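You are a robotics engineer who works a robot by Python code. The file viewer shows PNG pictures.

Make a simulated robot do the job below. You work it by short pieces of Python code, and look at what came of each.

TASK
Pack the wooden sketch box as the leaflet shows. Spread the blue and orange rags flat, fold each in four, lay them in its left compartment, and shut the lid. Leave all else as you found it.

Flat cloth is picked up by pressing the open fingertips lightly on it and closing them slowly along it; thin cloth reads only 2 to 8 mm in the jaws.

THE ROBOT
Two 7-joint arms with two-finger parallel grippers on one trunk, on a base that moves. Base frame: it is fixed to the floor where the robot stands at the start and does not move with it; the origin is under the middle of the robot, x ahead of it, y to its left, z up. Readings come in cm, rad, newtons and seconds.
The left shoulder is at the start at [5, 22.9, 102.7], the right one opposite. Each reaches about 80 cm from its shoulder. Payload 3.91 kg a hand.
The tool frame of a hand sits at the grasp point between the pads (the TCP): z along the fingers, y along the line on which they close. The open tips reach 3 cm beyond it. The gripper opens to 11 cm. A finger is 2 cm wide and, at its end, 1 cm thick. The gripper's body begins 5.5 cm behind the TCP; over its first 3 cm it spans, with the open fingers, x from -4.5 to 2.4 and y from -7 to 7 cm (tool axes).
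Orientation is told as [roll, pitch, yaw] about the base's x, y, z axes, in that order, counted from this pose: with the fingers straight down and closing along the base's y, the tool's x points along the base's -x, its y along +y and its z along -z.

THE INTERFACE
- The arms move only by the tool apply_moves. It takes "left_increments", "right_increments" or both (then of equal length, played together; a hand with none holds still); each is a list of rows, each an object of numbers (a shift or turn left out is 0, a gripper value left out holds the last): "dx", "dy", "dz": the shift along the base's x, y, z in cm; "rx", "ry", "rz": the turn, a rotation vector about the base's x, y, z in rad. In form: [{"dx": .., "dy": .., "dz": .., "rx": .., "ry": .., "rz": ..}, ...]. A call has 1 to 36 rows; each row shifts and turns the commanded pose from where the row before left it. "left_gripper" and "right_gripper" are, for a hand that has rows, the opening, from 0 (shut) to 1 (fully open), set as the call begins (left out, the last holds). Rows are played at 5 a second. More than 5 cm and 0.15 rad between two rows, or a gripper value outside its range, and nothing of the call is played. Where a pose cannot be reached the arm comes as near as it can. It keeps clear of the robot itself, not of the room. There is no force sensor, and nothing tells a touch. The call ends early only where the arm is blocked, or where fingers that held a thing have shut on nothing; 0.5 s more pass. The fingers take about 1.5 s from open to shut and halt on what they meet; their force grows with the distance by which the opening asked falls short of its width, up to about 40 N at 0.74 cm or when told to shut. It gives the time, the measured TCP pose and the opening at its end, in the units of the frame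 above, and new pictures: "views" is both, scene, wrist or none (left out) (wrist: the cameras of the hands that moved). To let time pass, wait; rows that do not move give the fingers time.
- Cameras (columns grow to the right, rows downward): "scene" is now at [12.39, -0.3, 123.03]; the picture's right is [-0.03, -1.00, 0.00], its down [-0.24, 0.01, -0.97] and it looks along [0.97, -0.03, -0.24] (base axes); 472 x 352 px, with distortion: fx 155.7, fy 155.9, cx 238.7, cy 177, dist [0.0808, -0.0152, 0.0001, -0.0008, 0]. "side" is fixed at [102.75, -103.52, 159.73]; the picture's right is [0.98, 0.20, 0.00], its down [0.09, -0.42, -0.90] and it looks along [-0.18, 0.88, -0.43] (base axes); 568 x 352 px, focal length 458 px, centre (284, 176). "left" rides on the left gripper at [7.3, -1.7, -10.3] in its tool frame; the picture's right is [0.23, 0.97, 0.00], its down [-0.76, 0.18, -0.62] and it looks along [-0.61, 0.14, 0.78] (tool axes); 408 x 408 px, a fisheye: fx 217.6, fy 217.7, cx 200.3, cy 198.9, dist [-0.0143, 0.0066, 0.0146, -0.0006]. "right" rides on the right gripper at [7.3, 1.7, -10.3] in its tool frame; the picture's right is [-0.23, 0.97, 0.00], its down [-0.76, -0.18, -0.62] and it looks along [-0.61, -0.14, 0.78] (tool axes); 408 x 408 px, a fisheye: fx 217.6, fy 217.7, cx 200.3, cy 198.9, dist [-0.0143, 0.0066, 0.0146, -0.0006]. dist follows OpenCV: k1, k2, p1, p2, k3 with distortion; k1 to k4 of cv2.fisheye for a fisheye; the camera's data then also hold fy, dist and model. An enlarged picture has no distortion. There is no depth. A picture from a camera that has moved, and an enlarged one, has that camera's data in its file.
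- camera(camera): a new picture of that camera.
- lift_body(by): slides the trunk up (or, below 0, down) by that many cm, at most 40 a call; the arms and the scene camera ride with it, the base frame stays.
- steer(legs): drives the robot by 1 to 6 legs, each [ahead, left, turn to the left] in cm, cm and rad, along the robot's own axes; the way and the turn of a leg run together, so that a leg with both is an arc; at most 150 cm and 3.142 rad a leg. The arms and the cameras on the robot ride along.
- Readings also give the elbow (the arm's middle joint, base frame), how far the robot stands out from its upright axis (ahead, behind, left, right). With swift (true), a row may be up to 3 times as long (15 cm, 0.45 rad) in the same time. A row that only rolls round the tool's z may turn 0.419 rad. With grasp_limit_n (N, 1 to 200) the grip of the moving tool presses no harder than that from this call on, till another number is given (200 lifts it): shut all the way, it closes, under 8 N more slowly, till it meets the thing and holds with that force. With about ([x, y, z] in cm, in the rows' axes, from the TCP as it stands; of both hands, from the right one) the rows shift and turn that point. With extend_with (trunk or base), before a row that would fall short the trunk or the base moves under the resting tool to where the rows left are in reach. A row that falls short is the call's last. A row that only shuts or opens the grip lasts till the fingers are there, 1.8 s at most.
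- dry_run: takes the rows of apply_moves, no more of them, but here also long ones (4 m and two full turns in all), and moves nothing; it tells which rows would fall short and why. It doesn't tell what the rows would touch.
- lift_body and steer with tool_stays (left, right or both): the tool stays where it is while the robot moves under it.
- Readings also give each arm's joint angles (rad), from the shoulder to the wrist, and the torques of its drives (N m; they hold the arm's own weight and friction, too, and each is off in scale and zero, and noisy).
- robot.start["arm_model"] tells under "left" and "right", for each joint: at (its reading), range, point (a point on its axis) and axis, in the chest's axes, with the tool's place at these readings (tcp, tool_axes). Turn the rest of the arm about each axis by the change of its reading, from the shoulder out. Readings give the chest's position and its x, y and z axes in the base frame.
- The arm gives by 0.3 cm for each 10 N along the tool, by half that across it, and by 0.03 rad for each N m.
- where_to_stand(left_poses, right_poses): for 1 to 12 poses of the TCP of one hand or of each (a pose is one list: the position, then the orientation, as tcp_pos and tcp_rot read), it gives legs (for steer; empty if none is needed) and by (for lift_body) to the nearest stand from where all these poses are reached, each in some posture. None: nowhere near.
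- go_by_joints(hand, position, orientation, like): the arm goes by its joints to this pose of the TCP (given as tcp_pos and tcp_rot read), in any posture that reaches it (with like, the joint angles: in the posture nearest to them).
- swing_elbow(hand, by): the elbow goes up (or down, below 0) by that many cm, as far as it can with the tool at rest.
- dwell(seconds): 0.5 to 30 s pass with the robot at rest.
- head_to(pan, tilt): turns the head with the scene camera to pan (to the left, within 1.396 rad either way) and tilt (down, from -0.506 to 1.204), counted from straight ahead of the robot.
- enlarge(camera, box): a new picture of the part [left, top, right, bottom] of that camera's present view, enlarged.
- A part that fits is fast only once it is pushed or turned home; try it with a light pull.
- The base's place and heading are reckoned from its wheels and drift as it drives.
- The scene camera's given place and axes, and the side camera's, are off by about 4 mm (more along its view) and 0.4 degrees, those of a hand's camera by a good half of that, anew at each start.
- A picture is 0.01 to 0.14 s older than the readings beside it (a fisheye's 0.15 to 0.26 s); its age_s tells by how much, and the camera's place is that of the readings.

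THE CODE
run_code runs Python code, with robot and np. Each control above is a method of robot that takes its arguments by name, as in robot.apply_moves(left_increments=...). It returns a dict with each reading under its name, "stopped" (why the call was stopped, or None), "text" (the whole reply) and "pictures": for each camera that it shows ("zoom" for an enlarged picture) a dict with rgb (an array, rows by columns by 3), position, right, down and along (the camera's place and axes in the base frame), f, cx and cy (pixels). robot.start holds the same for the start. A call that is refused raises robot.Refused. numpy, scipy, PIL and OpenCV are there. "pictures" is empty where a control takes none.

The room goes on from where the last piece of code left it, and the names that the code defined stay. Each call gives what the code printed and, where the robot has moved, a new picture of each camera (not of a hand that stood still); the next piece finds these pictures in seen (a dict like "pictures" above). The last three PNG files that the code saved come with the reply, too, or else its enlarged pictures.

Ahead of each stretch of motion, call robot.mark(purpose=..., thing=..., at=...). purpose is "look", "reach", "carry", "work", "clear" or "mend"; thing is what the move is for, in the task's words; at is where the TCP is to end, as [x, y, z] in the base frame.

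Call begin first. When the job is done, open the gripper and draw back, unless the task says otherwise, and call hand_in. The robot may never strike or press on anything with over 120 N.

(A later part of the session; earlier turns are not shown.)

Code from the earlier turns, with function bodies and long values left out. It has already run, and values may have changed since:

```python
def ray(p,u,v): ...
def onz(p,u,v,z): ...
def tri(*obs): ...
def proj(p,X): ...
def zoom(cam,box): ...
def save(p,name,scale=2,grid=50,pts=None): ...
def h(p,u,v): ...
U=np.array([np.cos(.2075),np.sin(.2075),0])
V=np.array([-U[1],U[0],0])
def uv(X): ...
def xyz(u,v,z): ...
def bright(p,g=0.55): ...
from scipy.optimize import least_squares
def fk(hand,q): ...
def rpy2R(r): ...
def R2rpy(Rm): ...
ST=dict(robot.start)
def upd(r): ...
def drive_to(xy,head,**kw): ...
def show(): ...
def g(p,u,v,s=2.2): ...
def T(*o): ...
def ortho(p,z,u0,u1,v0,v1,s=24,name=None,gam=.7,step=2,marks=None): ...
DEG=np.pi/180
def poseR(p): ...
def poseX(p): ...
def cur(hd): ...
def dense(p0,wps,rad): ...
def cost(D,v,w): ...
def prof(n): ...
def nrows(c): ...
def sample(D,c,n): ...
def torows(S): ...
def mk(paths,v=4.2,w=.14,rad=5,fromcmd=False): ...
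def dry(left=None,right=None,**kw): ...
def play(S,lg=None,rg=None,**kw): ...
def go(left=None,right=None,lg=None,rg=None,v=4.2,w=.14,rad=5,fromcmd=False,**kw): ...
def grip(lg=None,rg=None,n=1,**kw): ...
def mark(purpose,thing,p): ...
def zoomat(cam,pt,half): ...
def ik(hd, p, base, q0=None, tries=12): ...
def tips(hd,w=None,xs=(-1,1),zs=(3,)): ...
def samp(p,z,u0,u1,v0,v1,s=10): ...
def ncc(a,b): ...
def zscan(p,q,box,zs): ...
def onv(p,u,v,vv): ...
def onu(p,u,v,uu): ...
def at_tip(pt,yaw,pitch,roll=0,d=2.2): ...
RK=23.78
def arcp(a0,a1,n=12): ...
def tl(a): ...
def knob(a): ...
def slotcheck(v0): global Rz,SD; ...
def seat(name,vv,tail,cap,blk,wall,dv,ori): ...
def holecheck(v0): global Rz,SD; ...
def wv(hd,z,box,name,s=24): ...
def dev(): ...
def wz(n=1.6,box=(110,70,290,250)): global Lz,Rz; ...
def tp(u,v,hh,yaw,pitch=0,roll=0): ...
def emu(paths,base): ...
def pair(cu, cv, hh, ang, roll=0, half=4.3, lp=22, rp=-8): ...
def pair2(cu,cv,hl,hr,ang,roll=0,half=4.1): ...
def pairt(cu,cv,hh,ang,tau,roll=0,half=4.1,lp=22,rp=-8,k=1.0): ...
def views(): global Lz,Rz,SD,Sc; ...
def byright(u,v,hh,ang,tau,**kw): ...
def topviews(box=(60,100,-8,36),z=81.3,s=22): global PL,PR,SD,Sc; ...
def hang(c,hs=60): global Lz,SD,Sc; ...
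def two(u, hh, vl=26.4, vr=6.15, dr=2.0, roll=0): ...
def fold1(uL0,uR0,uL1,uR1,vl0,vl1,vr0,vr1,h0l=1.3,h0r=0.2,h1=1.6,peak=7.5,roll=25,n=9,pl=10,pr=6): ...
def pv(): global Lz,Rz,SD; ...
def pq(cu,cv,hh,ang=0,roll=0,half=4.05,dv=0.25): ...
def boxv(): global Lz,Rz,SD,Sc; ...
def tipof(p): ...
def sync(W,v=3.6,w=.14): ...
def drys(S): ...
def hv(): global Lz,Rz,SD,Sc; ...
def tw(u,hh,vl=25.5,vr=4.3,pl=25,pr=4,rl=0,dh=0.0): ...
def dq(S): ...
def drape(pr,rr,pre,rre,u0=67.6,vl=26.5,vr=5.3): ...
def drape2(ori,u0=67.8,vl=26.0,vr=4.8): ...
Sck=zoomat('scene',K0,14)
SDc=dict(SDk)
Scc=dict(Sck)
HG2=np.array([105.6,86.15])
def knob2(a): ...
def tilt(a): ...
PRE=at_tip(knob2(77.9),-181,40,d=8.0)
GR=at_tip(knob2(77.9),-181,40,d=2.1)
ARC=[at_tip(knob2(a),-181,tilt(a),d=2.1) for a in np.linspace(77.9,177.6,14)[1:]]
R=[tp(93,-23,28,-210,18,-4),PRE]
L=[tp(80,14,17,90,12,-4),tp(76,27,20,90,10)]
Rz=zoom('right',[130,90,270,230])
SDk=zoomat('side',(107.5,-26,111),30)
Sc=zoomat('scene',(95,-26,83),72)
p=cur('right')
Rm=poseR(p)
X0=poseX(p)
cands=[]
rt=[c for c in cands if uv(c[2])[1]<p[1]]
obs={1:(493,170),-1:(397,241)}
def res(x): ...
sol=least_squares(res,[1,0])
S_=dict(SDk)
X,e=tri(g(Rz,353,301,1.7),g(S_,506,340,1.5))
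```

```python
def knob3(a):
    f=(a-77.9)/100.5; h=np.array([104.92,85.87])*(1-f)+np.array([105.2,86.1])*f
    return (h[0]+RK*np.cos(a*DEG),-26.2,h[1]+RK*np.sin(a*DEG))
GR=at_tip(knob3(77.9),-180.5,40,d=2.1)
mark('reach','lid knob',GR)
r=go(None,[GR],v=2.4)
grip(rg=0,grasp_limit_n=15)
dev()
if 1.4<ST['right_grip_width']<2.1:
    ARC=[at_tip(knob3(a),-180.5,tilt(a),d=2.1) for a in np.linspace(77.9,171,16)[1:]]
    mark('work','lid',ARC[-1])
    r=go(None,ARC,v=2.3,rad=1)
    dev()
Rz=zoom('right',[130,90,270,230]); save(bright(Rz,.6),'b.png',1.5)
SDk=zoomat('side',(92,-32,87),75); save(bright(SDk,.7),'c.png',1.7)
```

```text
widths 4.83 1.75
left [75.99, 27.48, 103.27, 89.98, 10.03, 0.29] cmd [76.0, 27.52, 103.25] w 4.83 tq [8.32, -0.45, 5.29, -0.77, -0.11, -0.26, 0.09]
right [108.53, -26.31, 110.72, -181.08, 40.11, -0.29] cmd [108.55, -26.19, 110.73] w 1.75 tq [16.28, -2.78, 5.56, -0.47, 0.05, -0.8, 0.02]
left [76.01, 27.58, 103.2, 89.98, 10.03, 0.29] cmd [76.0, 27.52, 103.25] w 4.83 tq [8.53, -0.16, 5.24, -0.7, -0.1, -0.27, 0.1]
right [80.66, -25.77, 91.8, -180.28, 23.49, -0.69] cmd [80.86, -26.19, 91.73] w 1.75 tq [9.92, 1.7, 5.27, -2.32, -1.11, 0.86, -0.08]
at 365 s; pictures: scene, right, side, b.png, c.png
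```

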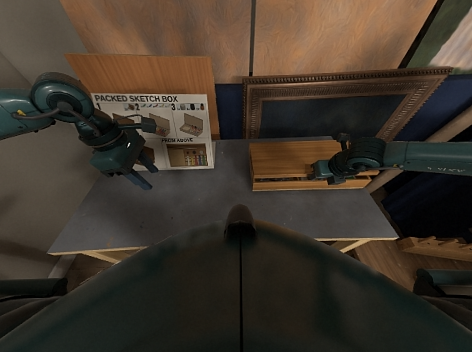

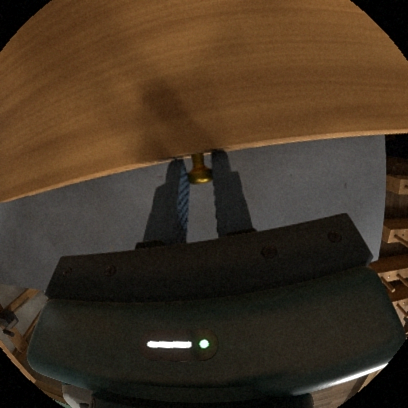

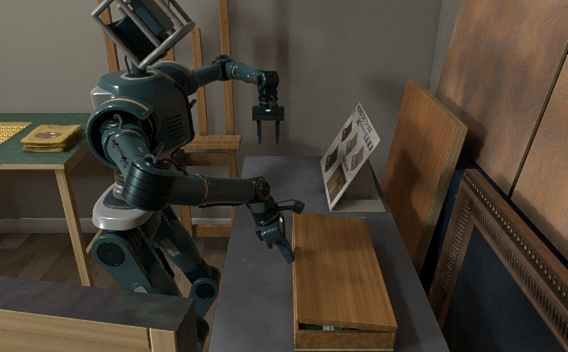

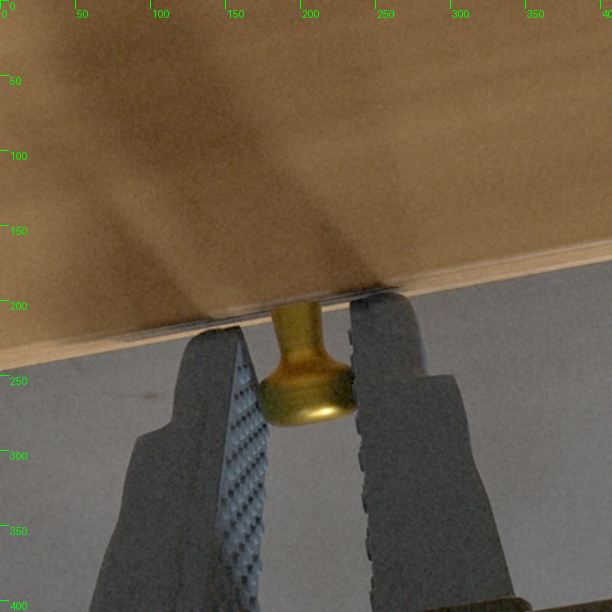

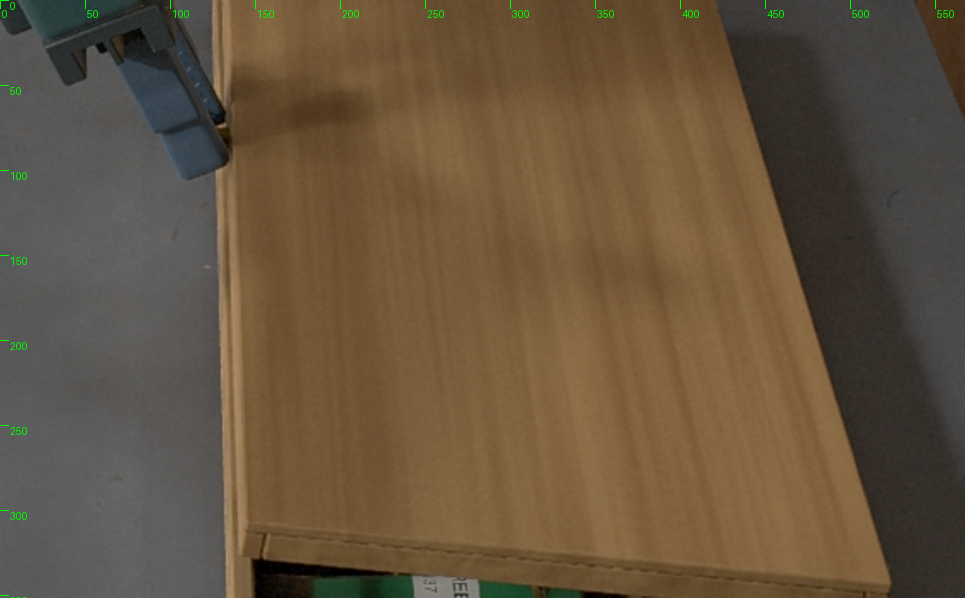

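```python
def kn(a): 
    k=knob3(a); return (k[0]-.2,-25.72,k[2])
E=[at_tip(kn(a),-180.3,tilt(a),d=2.1) for a in (174.5,178.1)]
mark('work','lid',E[-1])
r=go(None,E,v=1.1,rad=.5)
dev()
SDk=zoom('side',[275,285,410,352]); save(bright(SDk,.7),'c.png',1.7)
Sc=zoomat('scene',(86,-22,85),72); save(bright(Sc,.7),'a.png',2.2,grid=0)
```

```text
left [75.98, 27.58, 103.24, 89.98, 10.03, 0.17] cmd [76.0, 27.52, 103.25] w 4.83 tq [7.96, -0.78, 4.98, -0.85, -0.18, -0.36, 0.08]
right [80.45, -25.75, 88.95, -180.22, 21.83, 0.23] cmd [80.44, -25.72, 88.83] w 1.75 tq [9.2, 1.66, 4.65, -1.89, -1.04, 0.57, 0.03]
at 367 s; pictures: scene, right, side, c.png, a.png
```

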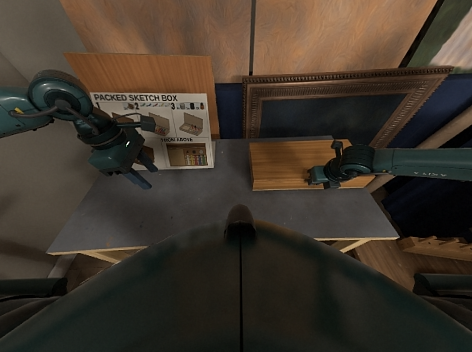

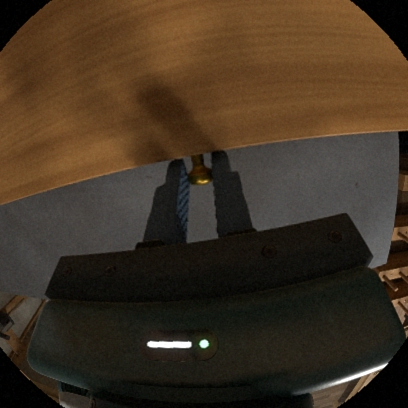

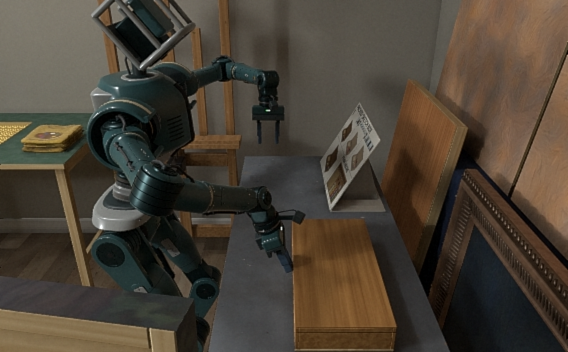

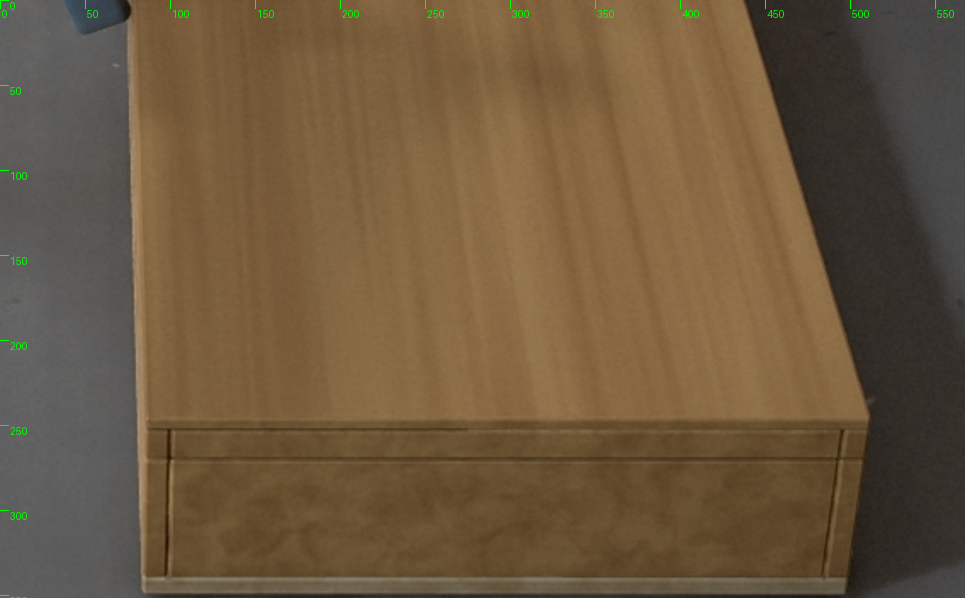

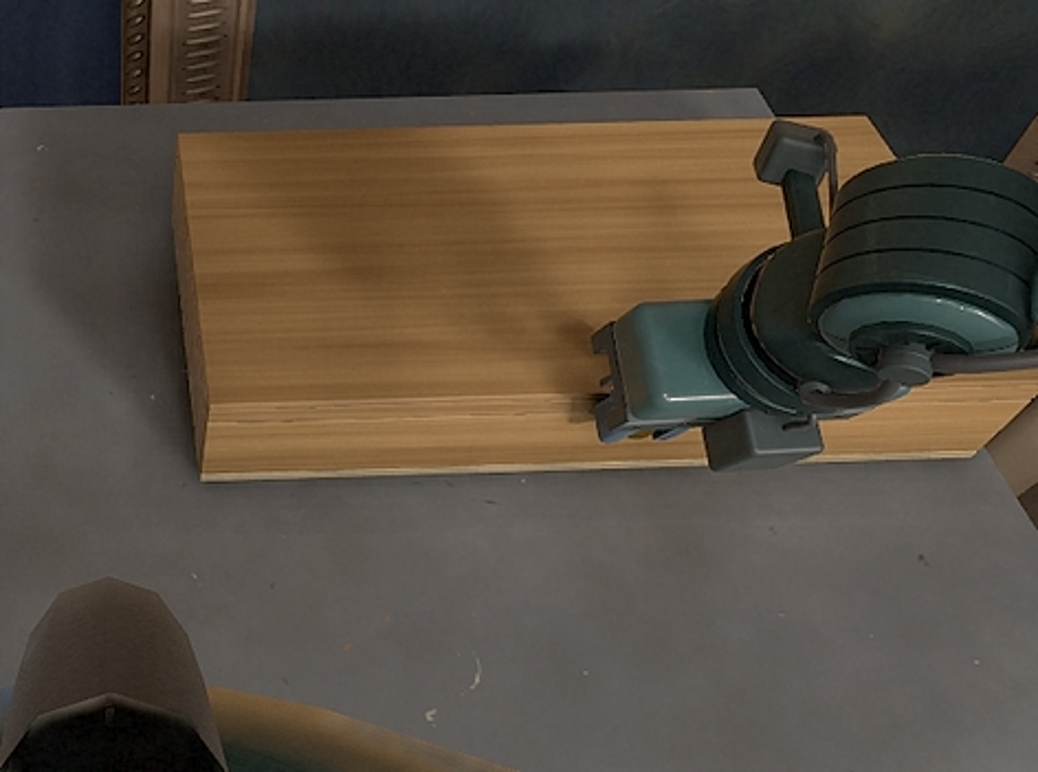

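```python
R=[tp(78.8,-25.8,10.5,-180,20),tp(75.5,-27,20,-180,10)]
r=dry(None,R,v=3,rad=2)
if 'every row' in r['text']:
    mark('clear','lid',R[-1])
    grip(rg=4.6)
    r=go(None,R,rg=9,v=3,rad=2)
    dev()
SDk=zoom('side',[215,100,450,352]); save(bright(SDk,.7),'c.png',1.9,grid=0)
Sc=zoom('scene',[60,70,420,270]); save(bright(Sc,.75),'a.png',2.4,grid=0)
Sz=zoom('side',[275,285,410,352]); save(bright(Sz,.7),'b.png',1.4,grid=0)
```

```text
7 rows: every row is in reach
widths 4.83 4.55
left [76.01, 27.54, 103.21, 89.98, 10.03, 0.29] cmd [76.0, 27.52, 103.25] w 4.83 tq [8.3, -0.8, 5.19, -0.69, -0.11, -0.25, 0.1]
right [75.1, -26.95, 103.29, -179.48, 10.43, -0.23] cmd [74.98, -27.0, 103.25] w 9.0 tq [8.46, -2.82, 5.55, -0.97, -0.21, -0.12, -0.01]
at 369 s; pictures: scene, right, side, c.png, a.png, b.png
```

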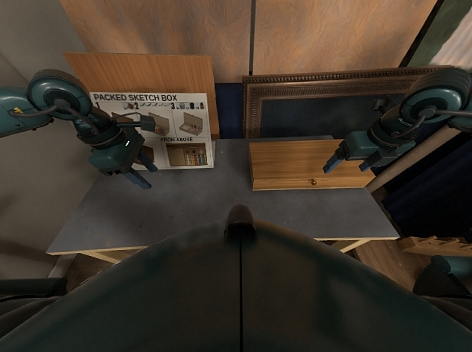

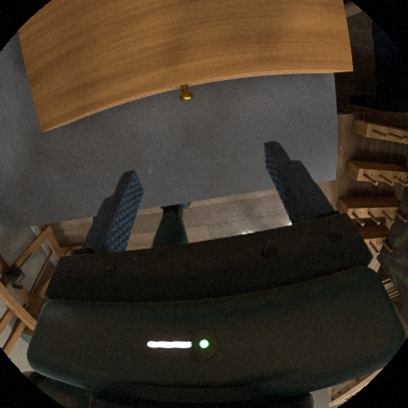

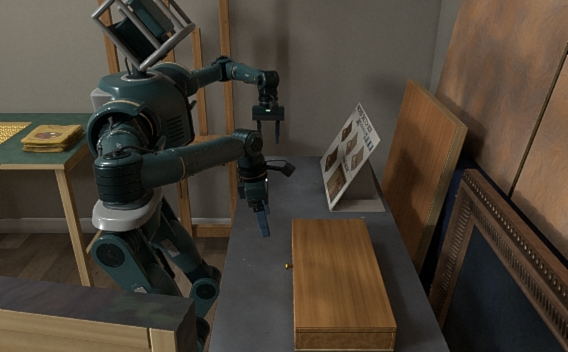

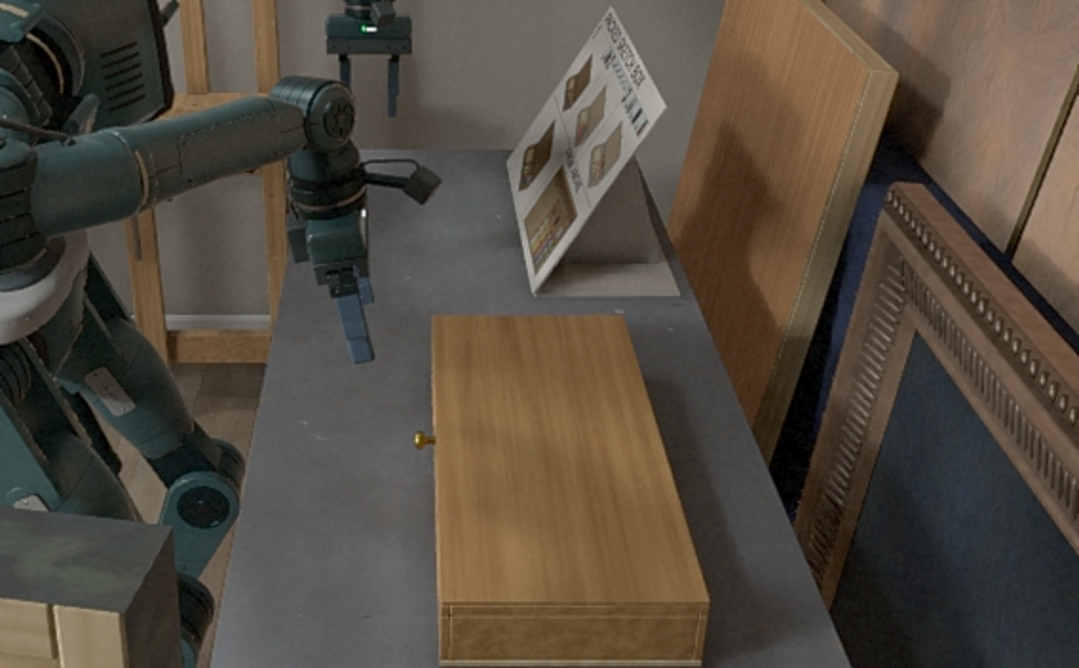

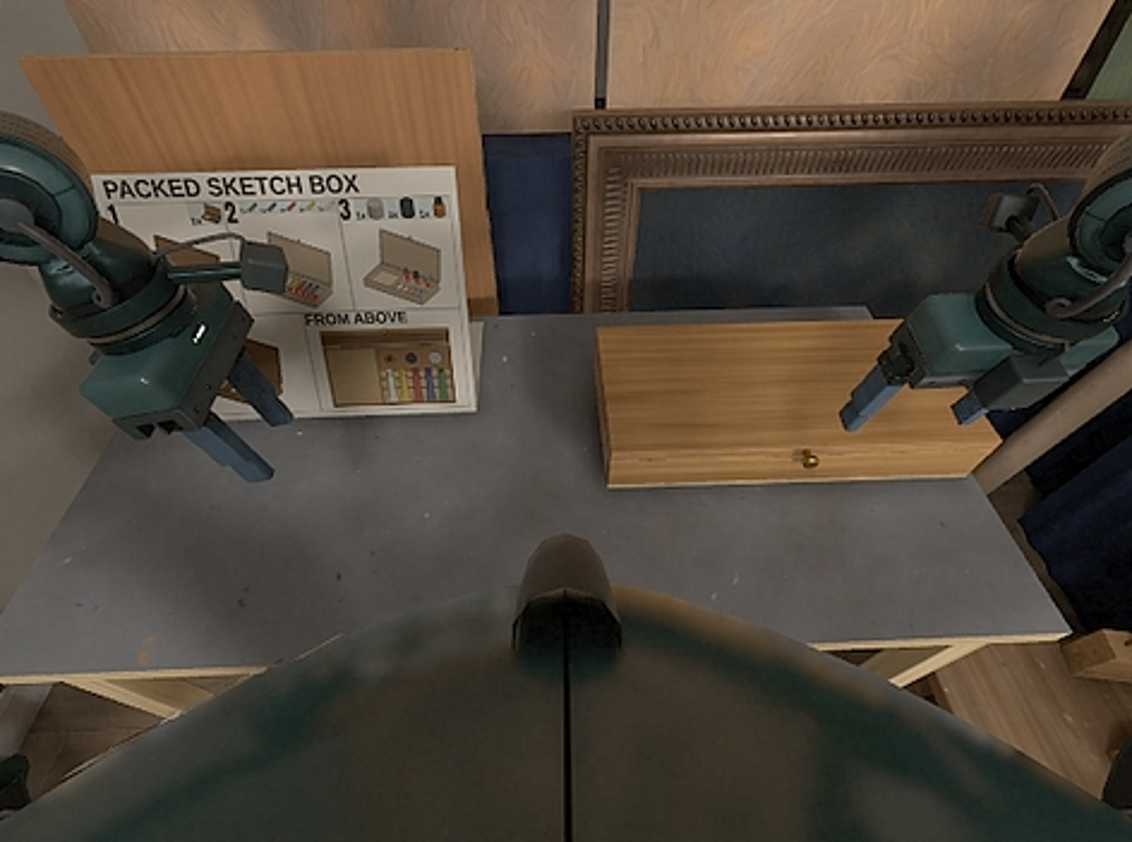

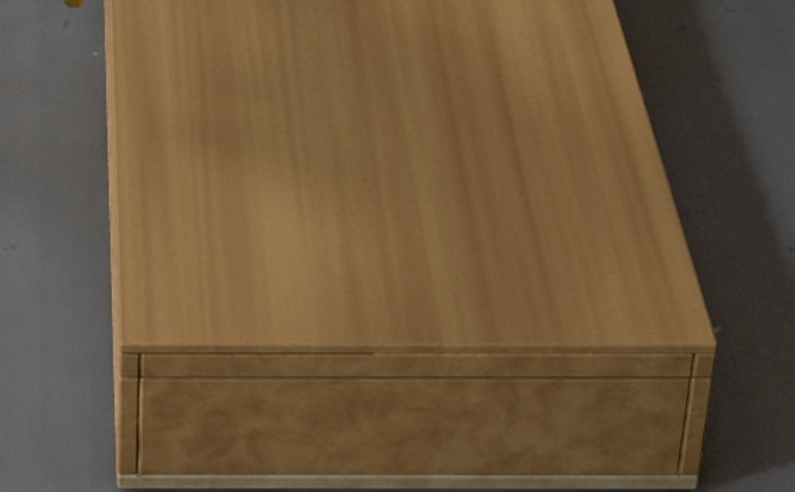

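Request:
hand_in()

```text
Handed in.
```

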